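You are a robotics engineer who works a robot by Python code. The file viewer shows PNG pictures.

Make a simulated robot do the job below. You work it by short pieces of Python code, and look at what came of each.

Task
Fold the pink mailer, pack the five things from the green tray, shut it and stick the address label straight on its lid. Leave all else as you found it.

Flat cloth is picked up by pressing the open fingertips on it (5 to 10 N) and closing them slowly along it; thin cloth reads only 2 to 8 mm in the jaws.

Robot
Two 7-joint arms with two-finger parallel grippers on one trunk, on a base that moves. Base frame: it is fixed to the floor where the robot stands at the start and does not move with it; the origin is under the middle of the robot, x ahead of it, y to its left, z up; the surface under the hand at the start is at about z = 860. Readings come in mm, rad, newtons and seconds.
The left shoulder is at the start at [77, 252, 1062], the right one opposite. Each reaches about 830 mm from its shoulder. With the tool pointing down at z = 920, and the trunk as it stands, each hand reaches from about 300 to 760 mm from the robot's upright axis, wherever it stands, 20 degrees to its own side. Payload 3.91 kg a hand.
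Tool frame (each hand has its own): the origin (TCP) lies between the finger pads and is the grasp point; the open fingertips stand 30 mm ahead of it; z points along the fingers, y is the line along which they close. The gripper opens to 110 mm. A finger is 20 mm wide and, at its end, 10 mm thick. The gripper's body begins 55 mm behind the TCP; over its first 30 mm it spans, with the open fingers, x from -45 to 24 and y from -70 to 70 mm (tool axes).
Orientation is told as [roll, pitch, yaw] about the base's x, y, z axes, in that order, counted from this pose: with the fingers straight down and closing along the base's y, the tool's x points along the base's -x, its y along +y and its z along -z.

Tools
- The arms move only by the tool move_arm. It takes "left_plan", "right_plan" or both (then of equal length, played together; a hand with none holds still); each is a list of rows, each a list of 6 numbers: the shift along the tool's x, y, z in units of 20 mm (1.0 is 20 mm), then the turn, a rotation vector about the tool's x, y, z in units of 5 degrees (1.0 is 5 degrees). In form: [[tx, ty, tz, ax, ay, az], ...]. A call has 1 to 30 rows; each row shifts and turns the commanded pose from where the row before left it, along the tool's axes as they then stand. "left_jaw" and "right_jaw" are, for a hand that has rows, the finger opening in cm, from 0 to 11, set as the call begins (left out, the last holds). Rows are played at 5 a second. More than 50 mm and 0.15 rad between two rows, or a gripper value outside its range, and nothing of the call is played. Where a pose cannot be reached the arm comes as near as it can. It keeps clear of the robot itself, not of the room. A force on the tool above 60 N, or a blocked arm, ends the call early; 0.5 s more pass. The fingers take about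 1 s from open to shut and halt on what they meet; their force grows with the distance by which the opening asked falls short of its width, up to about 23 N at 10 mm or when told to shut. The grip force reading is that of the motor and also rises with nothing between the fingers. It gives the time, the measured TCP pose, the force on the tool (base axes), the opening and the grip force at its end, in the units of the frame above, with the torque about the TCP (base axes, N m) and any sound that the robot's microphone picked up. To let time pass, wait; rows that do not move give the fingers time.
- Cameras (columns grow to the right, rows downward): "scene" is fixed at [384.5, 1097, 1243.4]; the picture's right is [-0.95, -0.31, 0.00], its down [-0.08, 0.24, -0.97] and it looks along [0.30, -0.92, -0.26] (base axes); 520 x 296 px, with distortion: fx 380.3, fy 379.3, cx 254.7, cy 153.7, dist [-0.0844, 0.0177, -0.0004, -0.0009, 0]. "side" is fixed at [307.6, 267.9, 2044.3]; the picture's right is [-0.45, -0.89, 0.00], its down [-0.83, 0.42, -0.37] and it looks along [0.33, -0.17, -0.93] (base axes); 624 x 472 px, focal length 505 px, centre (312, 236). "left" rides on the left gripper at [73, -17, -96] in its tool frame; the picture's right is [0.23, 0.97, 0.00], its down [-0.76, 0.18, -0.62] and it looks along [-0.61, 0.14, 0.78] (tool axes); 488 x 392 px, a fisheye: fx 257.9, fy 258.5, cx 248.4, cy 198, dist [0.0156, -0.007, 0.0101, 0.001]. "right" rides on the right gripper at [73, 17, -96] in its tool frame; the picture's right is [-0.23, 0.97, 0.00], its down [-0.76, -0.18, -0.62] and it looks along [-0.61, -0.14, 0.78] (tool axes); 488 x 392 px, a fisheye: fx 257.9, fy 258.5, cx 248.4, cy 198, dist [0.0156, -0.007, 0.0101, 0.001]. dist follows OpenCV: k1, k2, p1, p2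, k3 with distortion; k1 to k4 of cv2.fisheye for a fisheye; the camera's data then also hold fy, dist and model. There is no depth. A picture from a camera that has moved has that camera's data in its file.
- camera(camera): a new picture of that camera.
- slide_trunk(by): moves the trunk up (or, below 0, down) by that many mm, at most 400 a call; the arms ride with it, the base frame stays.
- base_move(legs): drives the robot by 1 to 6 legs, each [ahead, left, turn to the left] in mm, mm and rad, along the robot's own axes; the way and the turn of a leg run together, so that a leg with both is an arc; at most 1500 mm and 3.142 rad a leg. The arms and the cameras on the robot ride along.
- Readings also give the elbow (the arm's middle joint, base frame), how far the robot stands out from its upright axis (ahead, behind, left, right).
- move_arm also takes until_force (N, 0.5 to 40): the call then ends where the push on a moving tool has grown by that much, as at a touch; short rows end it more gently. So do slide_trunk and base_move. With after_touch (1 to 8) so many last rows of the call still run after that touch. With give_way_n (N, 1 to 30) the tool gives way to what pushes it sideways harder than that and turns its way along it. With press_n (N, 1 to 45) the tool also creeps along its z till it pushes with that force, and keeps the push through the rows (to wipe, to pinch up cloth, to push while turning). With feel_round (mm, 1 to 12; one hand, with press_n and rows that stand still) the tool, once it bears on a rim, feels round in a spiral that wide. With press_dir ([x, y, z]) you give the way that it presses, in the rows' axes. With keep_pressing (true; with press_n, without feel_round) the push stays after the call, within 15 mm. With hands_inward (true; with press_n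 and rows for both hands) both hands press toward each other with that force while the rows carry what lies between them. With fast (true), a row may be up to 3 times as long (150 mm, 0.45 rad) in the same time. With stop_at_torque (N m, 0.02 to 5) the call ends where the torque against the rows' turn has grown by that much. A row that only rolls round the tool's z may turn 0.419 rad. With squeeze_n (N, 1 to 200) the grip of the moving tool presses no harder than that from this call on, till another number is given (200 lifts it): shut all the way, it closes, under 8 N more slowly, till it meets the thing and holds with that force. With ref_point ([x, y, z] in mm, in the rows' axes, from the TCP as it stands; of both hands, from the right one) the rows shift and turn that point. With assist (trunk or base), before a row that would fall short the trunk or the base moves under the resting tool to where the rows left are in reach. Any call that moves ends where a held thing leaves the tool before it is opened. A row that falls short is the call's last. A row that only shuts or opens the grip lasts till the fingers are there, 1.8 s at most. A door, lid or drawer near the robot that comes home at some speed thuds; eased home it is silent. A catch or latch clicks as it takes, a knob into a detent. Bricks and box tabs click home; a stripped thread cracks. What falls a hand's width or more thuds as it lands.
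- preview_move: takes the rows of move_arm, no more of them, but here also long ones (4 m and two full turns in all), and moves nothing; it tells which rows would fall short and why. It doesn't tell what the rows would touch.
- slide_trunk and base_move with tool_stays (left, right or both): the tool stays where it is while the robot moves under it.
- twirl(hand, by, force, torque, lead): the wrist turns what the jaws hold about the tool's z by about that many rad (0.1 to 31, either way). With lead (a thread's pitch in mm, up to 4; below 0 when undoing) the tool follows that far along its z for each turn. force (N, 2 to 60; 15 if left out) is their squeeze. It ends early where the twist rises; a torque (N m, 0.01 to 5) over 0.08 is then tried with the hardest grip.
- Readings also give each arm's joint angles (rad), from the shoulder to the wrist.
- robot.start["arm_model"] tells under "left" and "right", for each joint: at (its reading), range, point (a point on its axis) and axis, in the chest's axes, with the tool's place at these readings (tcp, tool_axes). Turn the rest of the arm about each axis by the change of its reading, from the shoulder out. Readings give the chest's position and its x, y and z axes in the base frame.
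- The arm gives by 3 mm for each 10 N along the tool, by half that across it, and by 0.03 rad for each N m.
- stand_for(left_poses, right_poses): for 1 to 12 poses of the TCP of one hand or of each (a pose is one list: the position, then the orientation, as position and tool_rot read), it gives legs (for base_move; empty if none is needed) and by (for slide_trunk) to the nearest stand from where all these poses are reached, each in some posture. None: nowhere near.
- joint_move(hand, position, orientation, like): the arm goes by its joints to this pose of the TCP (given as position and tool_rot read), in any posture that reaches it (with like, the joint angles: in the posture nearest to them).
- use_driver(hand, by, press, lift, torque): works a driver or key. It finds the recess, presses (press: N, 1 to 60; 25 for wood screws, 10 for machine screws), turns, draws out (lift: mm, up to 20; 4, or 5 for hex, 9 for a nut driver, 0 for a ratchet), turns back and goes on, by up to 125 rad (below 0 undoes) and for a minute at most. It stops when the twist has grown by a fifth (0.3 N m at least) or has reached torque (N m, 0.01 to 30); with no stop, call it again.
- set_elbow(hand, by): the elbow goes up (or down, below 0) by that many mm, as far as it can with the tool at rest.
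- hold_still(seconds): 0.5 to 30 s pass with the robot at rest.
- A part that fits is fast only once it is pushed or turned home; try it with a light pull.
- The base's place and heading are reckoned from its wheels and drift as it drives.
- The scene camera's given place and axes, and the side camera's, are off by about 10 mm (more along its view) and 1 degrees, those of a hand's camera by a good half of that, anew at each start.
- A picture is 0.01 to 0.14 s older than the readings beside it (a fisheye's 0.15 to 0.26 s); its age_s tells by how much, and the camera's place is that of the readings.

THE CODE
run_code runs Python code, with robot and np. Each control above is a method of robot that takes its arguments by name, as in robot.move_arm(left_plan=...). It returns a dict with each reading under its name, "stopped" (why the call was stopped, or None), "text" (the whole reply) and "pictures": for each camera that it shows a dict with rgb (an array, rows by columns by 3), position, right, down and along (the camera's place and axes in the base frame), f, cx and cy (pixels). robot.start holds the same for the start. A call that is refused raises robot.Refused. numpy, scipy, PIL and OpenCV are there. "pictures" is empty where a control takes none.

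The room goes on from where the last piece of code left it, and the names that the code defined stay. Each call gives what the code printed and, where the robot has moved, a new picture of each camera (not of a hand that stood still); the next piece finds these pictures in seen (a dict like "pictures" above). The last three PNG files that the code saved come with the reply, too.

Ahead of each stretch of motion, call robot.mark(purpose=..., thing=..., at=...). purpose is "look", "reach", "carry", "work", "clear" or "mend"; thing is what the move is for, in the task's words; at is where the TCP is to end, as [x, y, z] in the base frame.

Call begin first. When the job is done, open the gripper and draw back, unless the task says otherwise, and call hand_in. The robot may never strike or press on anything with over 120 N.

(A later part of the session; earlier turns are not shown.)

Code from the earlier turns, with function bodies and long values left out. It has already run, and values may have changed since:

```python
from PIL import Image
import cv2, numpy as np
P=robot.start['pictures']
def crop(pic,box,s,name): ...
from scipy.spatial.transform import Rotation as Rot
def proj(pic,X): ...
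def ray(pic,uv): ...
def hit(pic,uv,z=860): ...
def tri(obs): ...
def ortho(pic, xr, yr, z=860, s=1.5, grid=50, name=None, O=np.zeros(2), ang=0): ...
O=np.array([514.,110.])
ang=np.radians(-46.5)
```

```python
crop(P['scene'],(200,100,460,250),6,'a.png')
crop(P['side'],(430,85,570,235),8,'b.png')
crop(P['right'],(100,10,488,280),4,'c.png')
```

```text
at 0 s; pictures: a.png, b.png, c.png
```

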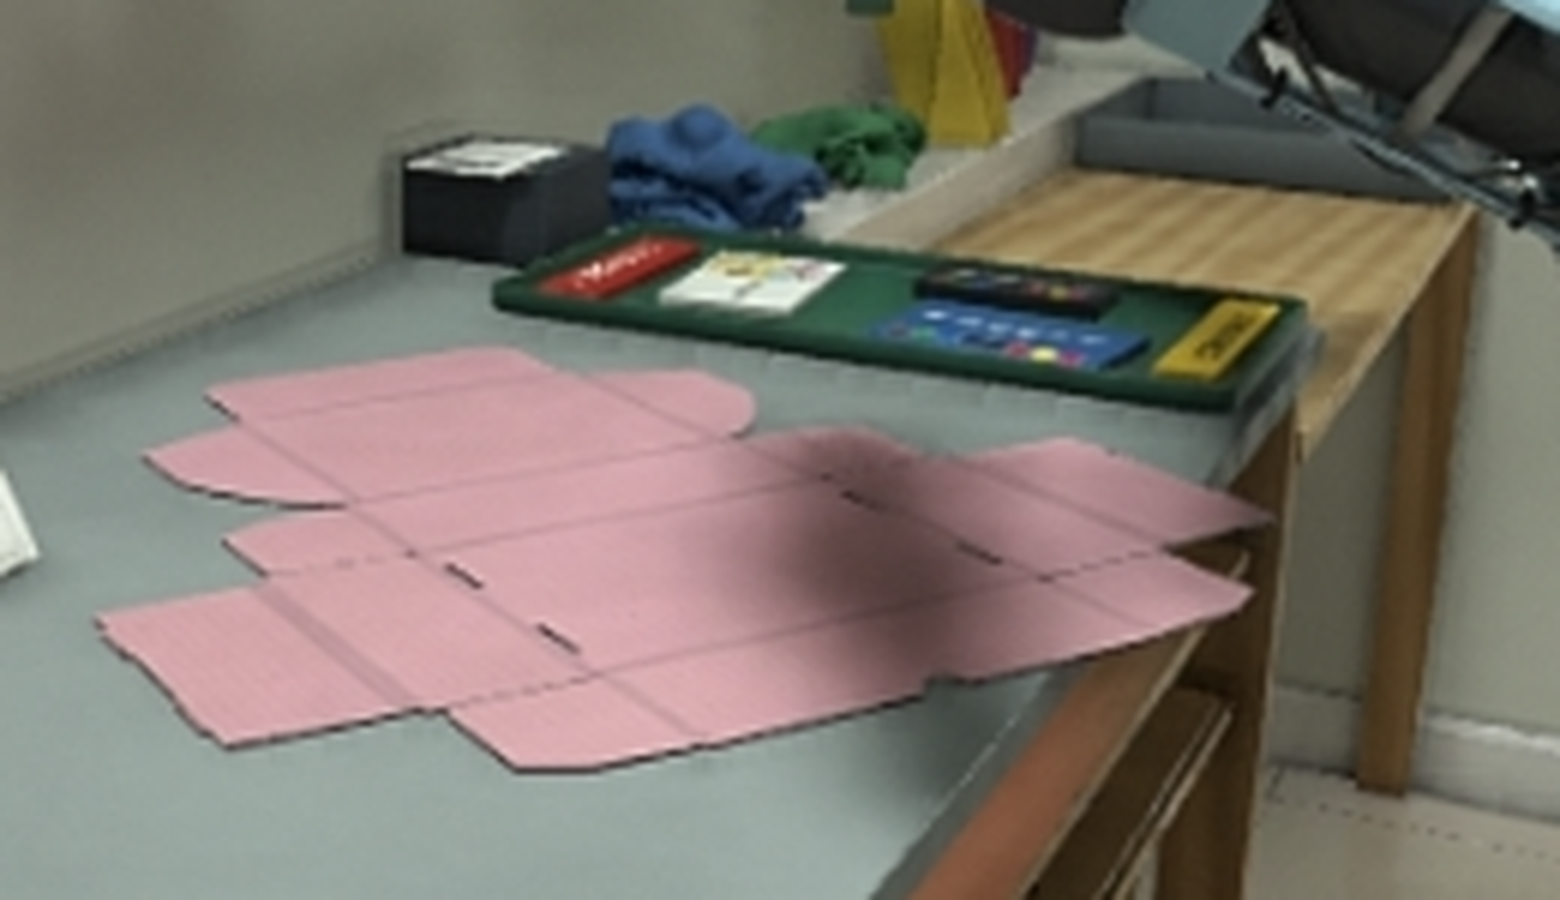

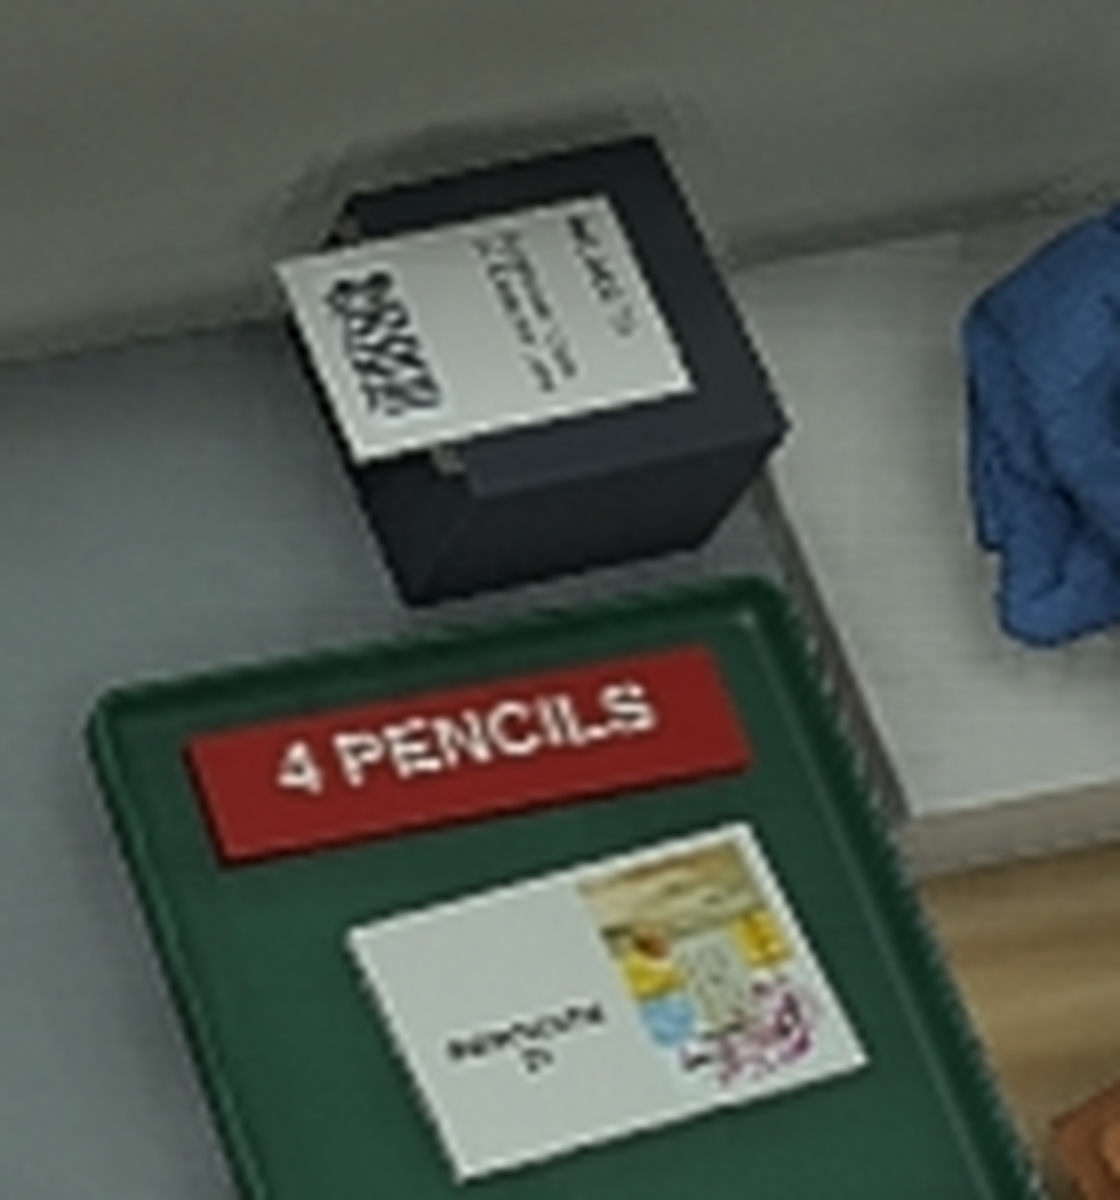

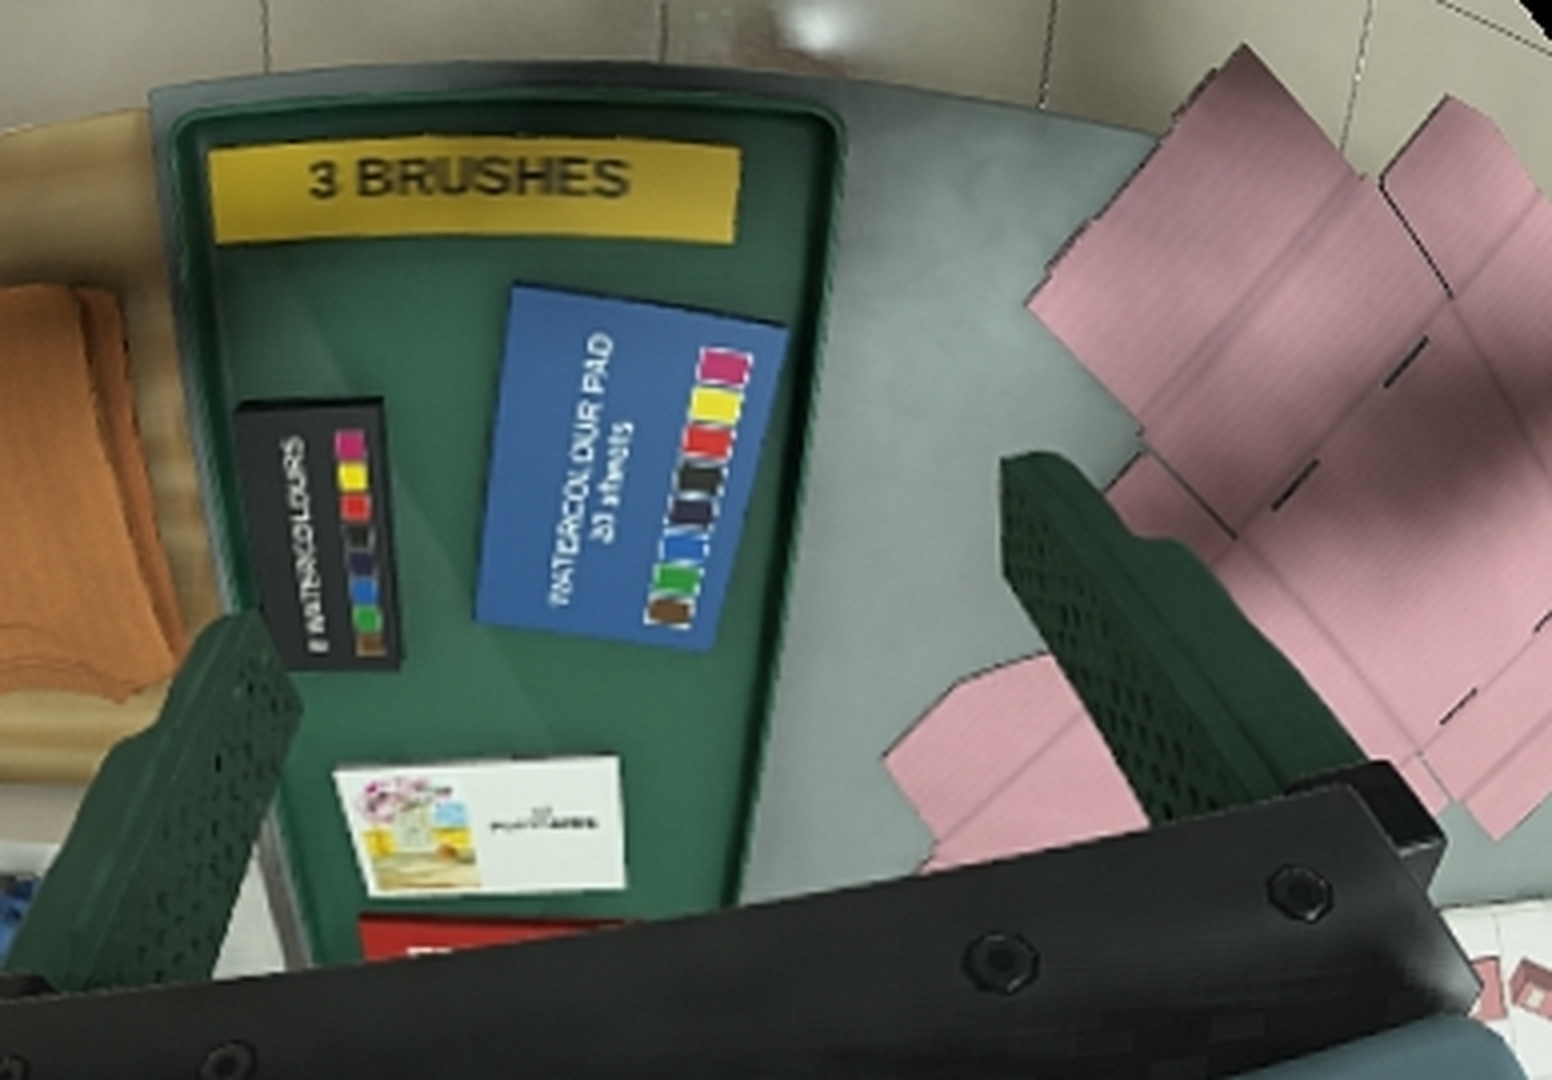

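```python
def Rx(a): return Rot.from_rotvec([a,0,0]).as_matrix()
def Ry(a): return Rot.from_rotvec([0,a,0]).as_matrix()
def Rz(a): return Rot.from_rotvec([0,0,a]).as_matrix()
def RV(v): return Rot.from_rotvec(np.asarray(v,float)).as_matrix()
R0=np.diag([-1.,1,-1]); D=np.radians
def rpy2R(r): return Rz(r[2])@Ry(r[1])@Rx(r[0])@R0
def R2rpy(R): return Rot.from_matrix(R@R0.T).as_euler('xyz')
AM=robot.start['arm_model']
def fk(hand,q,chest=None):
    m=AM[hand]; R=np.eye(3); p=np.zeros(3); pts=[]; axs=[]
    for i in range(7):
        a=np.array(m['axis'][i]); a=a/np.linalg.norm(a); c=np.array(m['point'][i])
        pts.append(R@c+p); axs.append(R@a)
        Ri=RV(a*(q[i]-m['at'][i])); p=p+R@(c-Ri@c); R=R@Ri
    T=R@np.array(m['tcp'])+p; Rt=R@np.array(m['tool_axes']).T
    pts=np.array(pts); axs=np.array(axs)
    if chest is not None:
        cp,cR=chest; return cR@T+cp,cR@Rt,pts@cR.T+cp,axs@cR.T
    return T,Rt,pts,axs
def chest_of(r): return np.array(r['chest position']),np.array(r['chest axes']).T
ch=chest_of(robot.start)
for h in('left','right'):
    T,Rt,pts,_=fk(h,robot.start[h+'_joint angles'],ch); print(h,T.round(1),R2rpy(Rt).round(3),pts.round(0))
# table edges, shelf
s=P['side']
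for uv in [(84,448),(250,414),(330,398),(79,260),(246,160),(465,123)]: print(uv,hit(s,uv).round(0))
r=P['right']
for uv in [(137.5,32.5),(200,25.8),(260,25.8),(330,32),(385,42.5)]: print('r',uv,hit(r,uv).round(1))
l=P['left']
crop(P['left'],(80,0,488,270),3.5,'a.png')
crop(P['scene'],(260,0,520,296),4,'b.png')
crop(P['side'],(0,0,624,472),2.3,'c.png')
```

```text
left [ 463.3   33.8 1146.6] [0.002 0.001 0.002] [[  77.  182. 1061.]
 [  77.  252. 1061.]
 [ 167.  273. 1099.]
 [ 379.  295. 1197.]
 [ 424.  219. 1248.]
 [ 463.   34. 1337.]
 [ 463.   34. 1282.]]
right [ 312.7 -298.3 1149.2] [ 0.    -0.001 -0.001] [[  77. -182. 1061.]
 [  77. -252. 1061.]
 [  75. -332. 1121.]
 [  95. -508. 1275.]
 [ 172. -451. 1312.]
 [ 313. -298. 1339.]
 [ 313. -298. 1284.]]
(84, 448) [507. 719. 860.]
(250, 414) [410. 370. 860.]
(330, 398) [361. 196. 860.]
(79, 260) [929. 602. 860.]
(246, 160) [1003.  118.  860.]
(465, 123) [ 839. -471.  860.]
r (137.5, 32.5) [ 203.8 -438.4  860. ]
r (200, 25.8) [ 226.6 -347.   860. ]
r (260, 25.8) [ 248.  -266.2  860. ]
r (330, 32) [ 272.6 -168.9  860. ]
r (385, 42.5) [295.2 -81.6 860. ]
at 0 s; pictures: a.png, b.png, c.png
```

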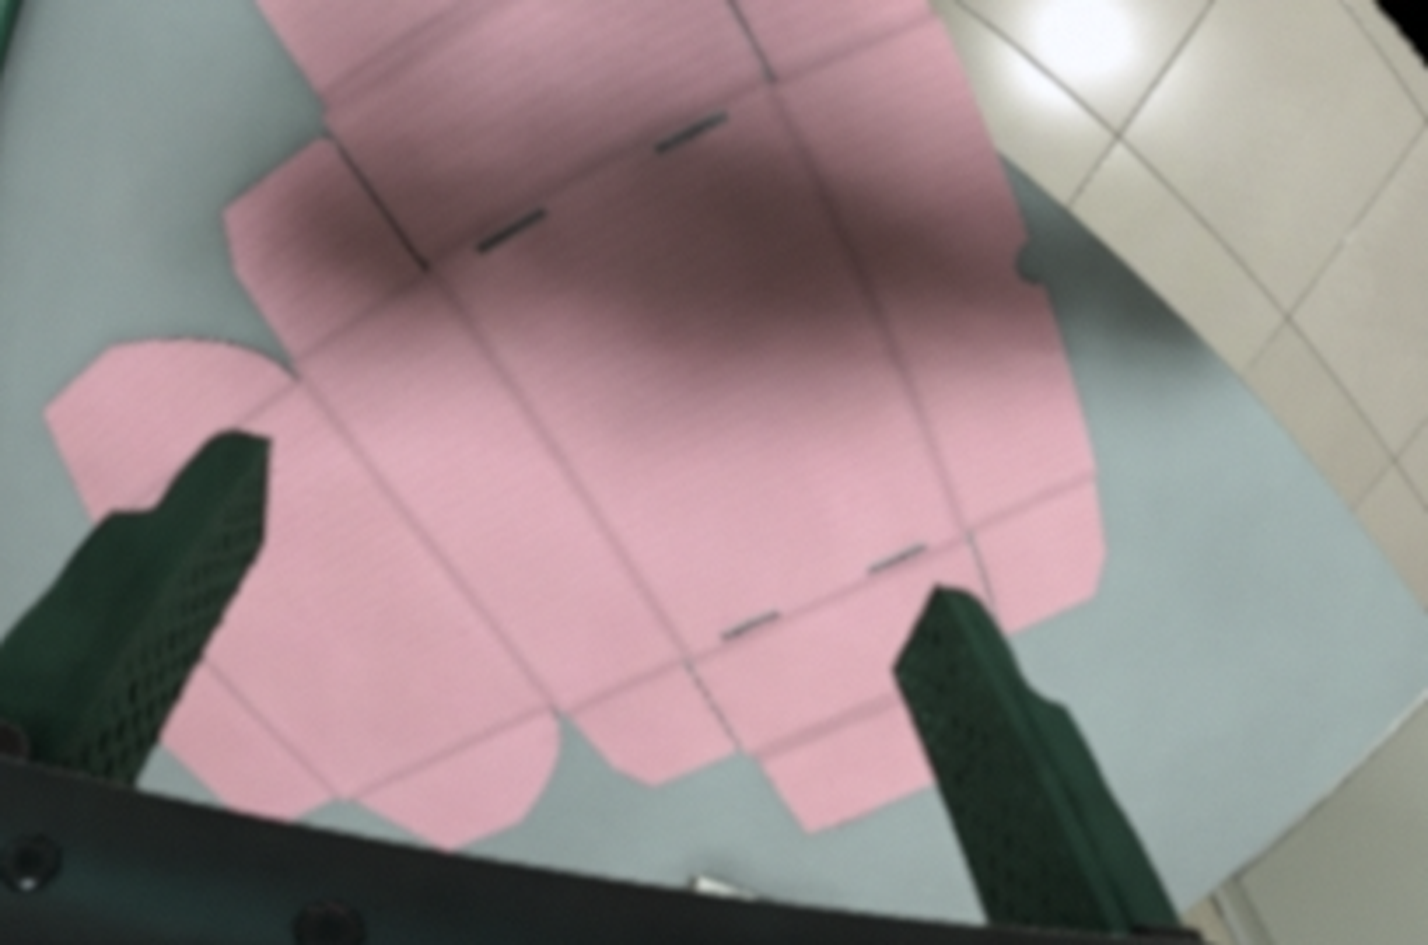

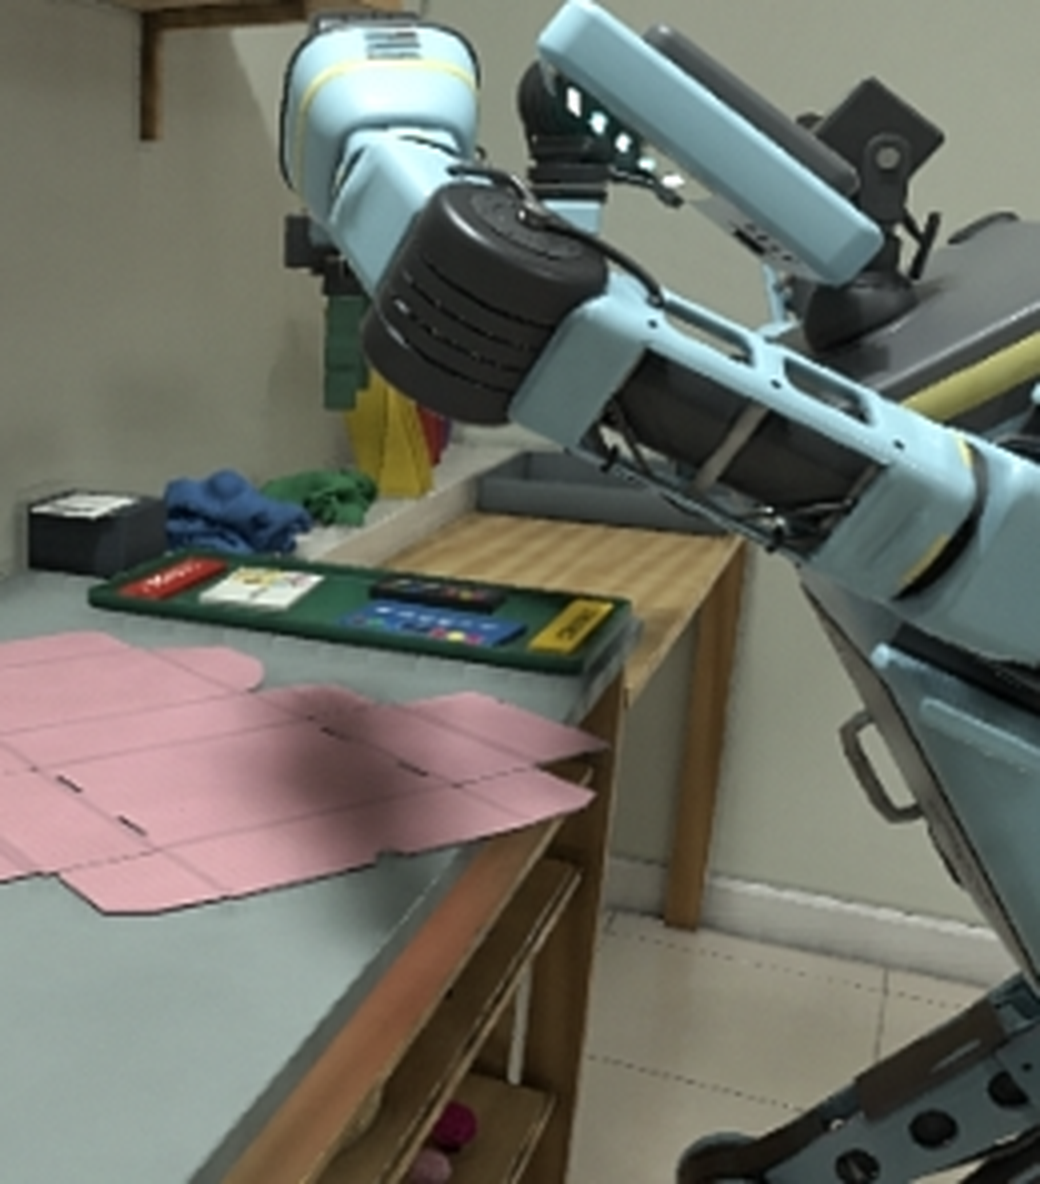

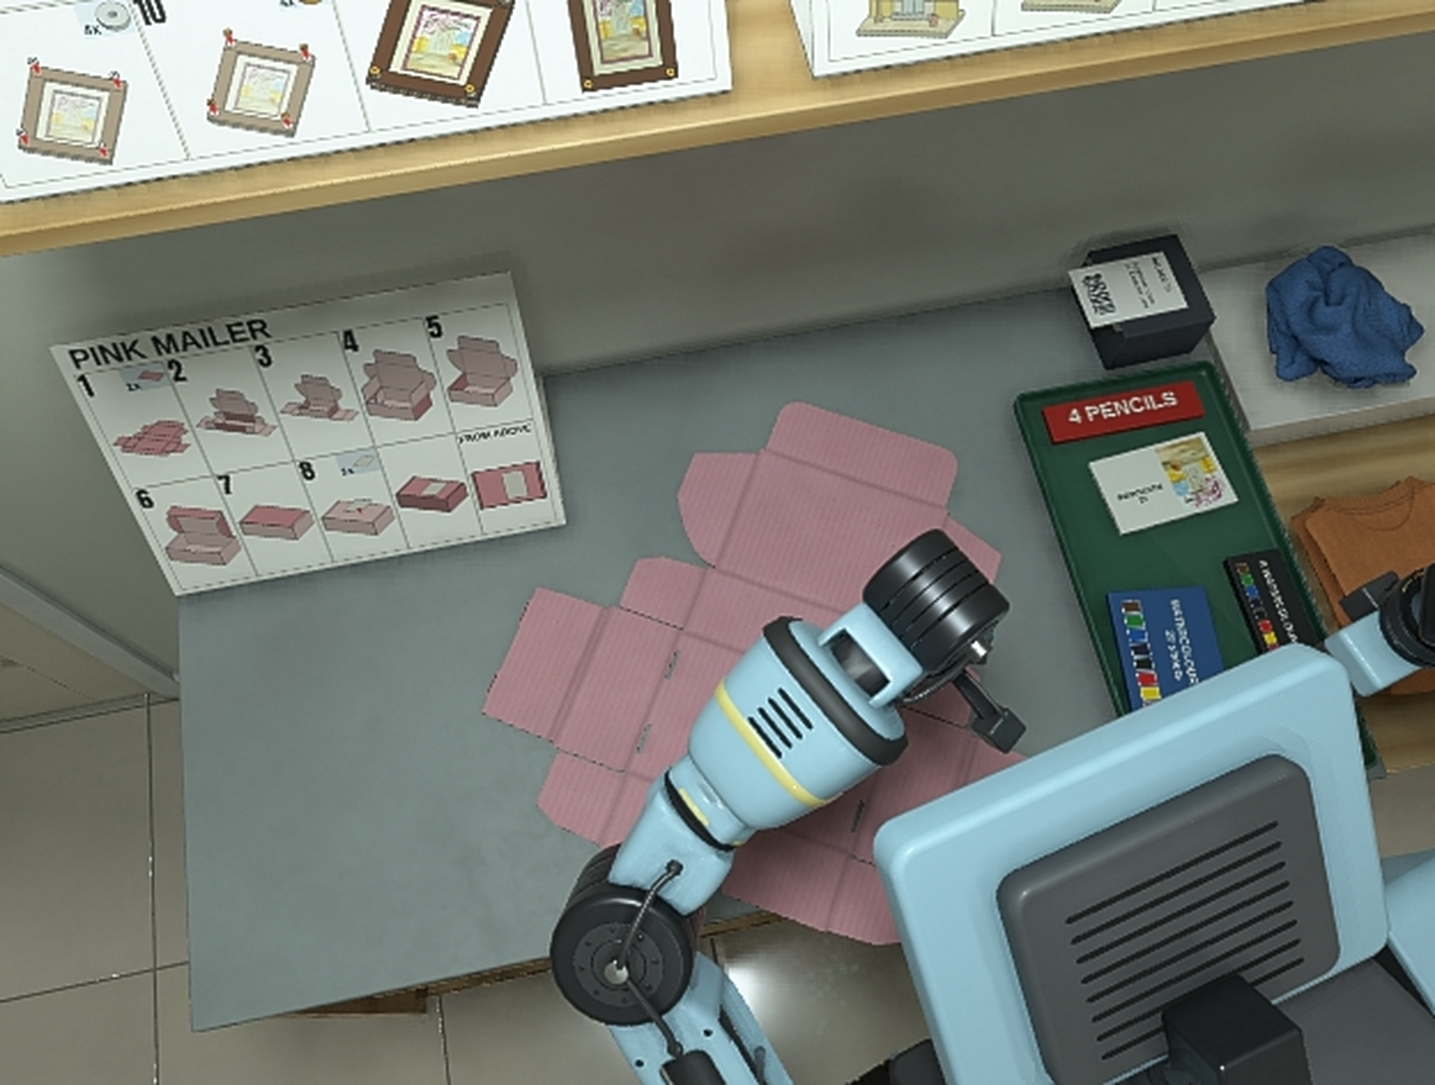

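```python
from scipy.optimize import least_squares
from scipy.ndimage import map_coordinates, gaussian_filter
def pinkness(pic):
    a=pic['rgb'].astype(float); return (a[...,0]-a[...,1])/(a[...,0]+a[...,1]+20)
def corr(pic,c):
    # c: shift (3) and turn (3) in the camera's own axes
    A=np.stack([pic['right'],pic['down'],pic['along']],1); U,_,Vt=np.linalg.svd(A); A=U@Vt
    o=dict(pic); o['position']=pic['position']+A@c[:3]; B=A@RV(c[3:6]); o['right'],o['down'],o['along']=B.T
    return o
dn=['fu','ev','sv','su','su2','tu','tv','dv','du1','du2','eu','lu','du0']
d0=dict(fu=155.,ev=191.,sv=280.,su=75.,su2=72.,tu=382.,tv=105.,dv=177.,du1=280.,du2=303.,eu=139.,lu=310.,du0=222.)
def segs(d):
    S=[]
    for g in(1,-1):
        S+=[((-d['fu'],g*15),(-d['fu'],g*112),(-1,0)),
            ((-132,g*d['ev']),(-88,g*d['ev']),(0,g)),((132,g*d['ev']),(88,g*d['ev']),(0,g)),
            ((-16,g*d['sv']),(16,g*d['sv']),(0,g)),
            ((d['su'],g*208),(d['su2'],g*274),(1,0)),((-d['su'],g*208),(-d['su2'],g*274),(-1,0)),
            ((d['tu'],g*2),(d['tu'],g*80),(1,0)),((318,g*d['tv']),(356,g*d['tv']),(0,g)),
            ((230,g*d['dv']),(274,g*d['dv']),(0,g)),((d['du1'],g*172),(d['du2'],g*116),(0.94,g*0.34))]
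    return S
def bpts(d):
    Q=[];N=[]
    for a,b,n in segs(d):
        for t in np.linspace(0,1,7): Q.append(np.array(a)*(1-t)+np.array(b)*t); N.append(n)
    return np.array(Q),np.array(N,float)
def w3(Q,pose,z): 
    c,s=np.cos(pose[2]),np.sin(pose[2]); return np.stack([pose[0]+c*Q[:,0]-s*Q[:,1],pose[1]+s*Q[:,0]+c*Q[:,1],np.full(len(Q),z)],1)
def find_edges(pic,X,Xn,rng=6):
    pk=pinkness(pic); uv=proj(pic,X); n=proj(pic,Xn)-uv; out=[]
    H,W=pk.shape
    for i in range(len(X)):
        if not(rng+3<uv[i,0]<W-rng-3 and rng+3<uv[i,1]<H-rng-3): continue
        nn=n[i]/np.linalg.norm(n[i]); ts=np.arange(-rng-2,rng+2.01,0.25); q=uv[i]+ts[:,None]*nn
        v=map_coordinates(pk,[q[:,1],q[:,0]],order=1)
        g=map_coordinates(pic['rgb'][...,1].astype(float),[q[:,1],q[:,0]],order=1)
        hi,lo=v[:8].mean(),v[-8:].mean()
        if hi<0.07 or lo>0.035 or g[-8:].mean()<65: continue
        k=np.where((v[:-1]>(hi+lo)/2)&(v[1:]<=(hi+lo)/2))[0]
        if len(k)!=1: continue
        k=k[0]; t=ts[k]+0.25*(v[k]-(hi+lo)/2)/(v[k]-v[k+1]); out.append((i,uv[i]+t*nn))
    return out
cams=['left','right','side','scene']
x=np.r_[513,108,D(-46.5),862,[d0[k] for k in dn],np.zeros(24)]
def unpack(x): return x[:3],x[3],dict(zip(dn,x[4:4+len(dn)])),x[4+len(dn):].reshape(4,6)
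sig=np.array([[4,4,4,.008,.008,.008]]*2+[[8,8,14,.015,.015,.015]]*2)
for it in range(4):
    pose,z,d,C=unpack(x); Q,N=bpts(d)
    obs=[find_edges(corr(P[c],C[j]),w3(Q,pose,z),w3(Q+N,pose,z),rng=7 if it<2 else 3) for j,c in enumerate(cams)]
    def res(x):
        pose,z,d,C=unpack(x); Q,N=bpts(d); r=[]
        T=np.stack([-N[:,1],N[:,0]],1)
        for j,c in enumerate(cams):
            pc=corr(P[c],C[j]); uv=proj(pc,w3(Q,pose,z)); tt=proj(pc,w3(Q+T,pose,z))-uv
            for i,q in obs[j]:
                t=tt[i]/np.linalg.norm(tt[i]); e=q-uv[i]; r.append((e[0]*t[1]-e[1]*t[0])/0.7)
        return np.r_[r,(C/sig).ravel(),(z-862)/3,(x[4:4+len(dn)]-[d0[k] for k in dn])/10]
    o=least_squares(res,x,loss='soft_l1',x_scale=np.r_[1,1,.01,1,np.ones(len(dn)),sig.ravel()]); x=o.x
    print([len(a) for a in obs],np.sqrt(np.mean(o.fun**2)))
pose,z,d,C=unpack(x); print(pose[:2],np.degrees(pose[2]),z,{k:round(v,1) for k,v in d.items()}); print(np.round(C[:,:3],1),np.degrees(C[:,3:]).round(2))
CC=dict(zip(cams,C))
ims=[ortho(corr(P[c],CC[c]),(-170,400),(-300,300),z=z,s=2.4,O=pose[:2],ang=pose[2],grid=20,name=n) for c,n in(('left','a.png'),('side','b.png'),('right','c.png'))]
```

```text
[75, 53, 94, 115] 0.7141081216664543
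[78, 55, 93, 123] 0.7090520526160705
[85, 56, 94, 122] 0.3317177726464507
[86, 56, 93, 122] 0.24728357253899313
[513.82923789 106.55438844] -46.33654555101876 861.5304394178203 {'fu': np.float64(157.4), 'ev': np.float64(191.8), 'sv': np.float64(280.4), 'su': np.float64(76.1), 'su2': np.float64(73.5), 'tu': np.float64(382.3), 'tv': np.float64(105.1), 'dv': np.float64(178.2), 'du1': np.float64(282.1), 'du2': np.float64(302.2), 'eu': np.float64(139.0), 'lu': np.float64(310.0), 'du0': np.float64(222.0)}
[[ 0.7  0.5  1.3]
 [-0.8  1.5 -4.7]
 [-0.4  0.1 11.4]
 [ 1.4  4.8  7. ]] [[-0.17  0.15 -0.29]
 [-0.2  -0.41  0.05]
 [ 0.07  0.3  -0.36]
 [-0.08  0.33  0.54]]
at 0 s; pictures: a.png, b.png, c.png
```

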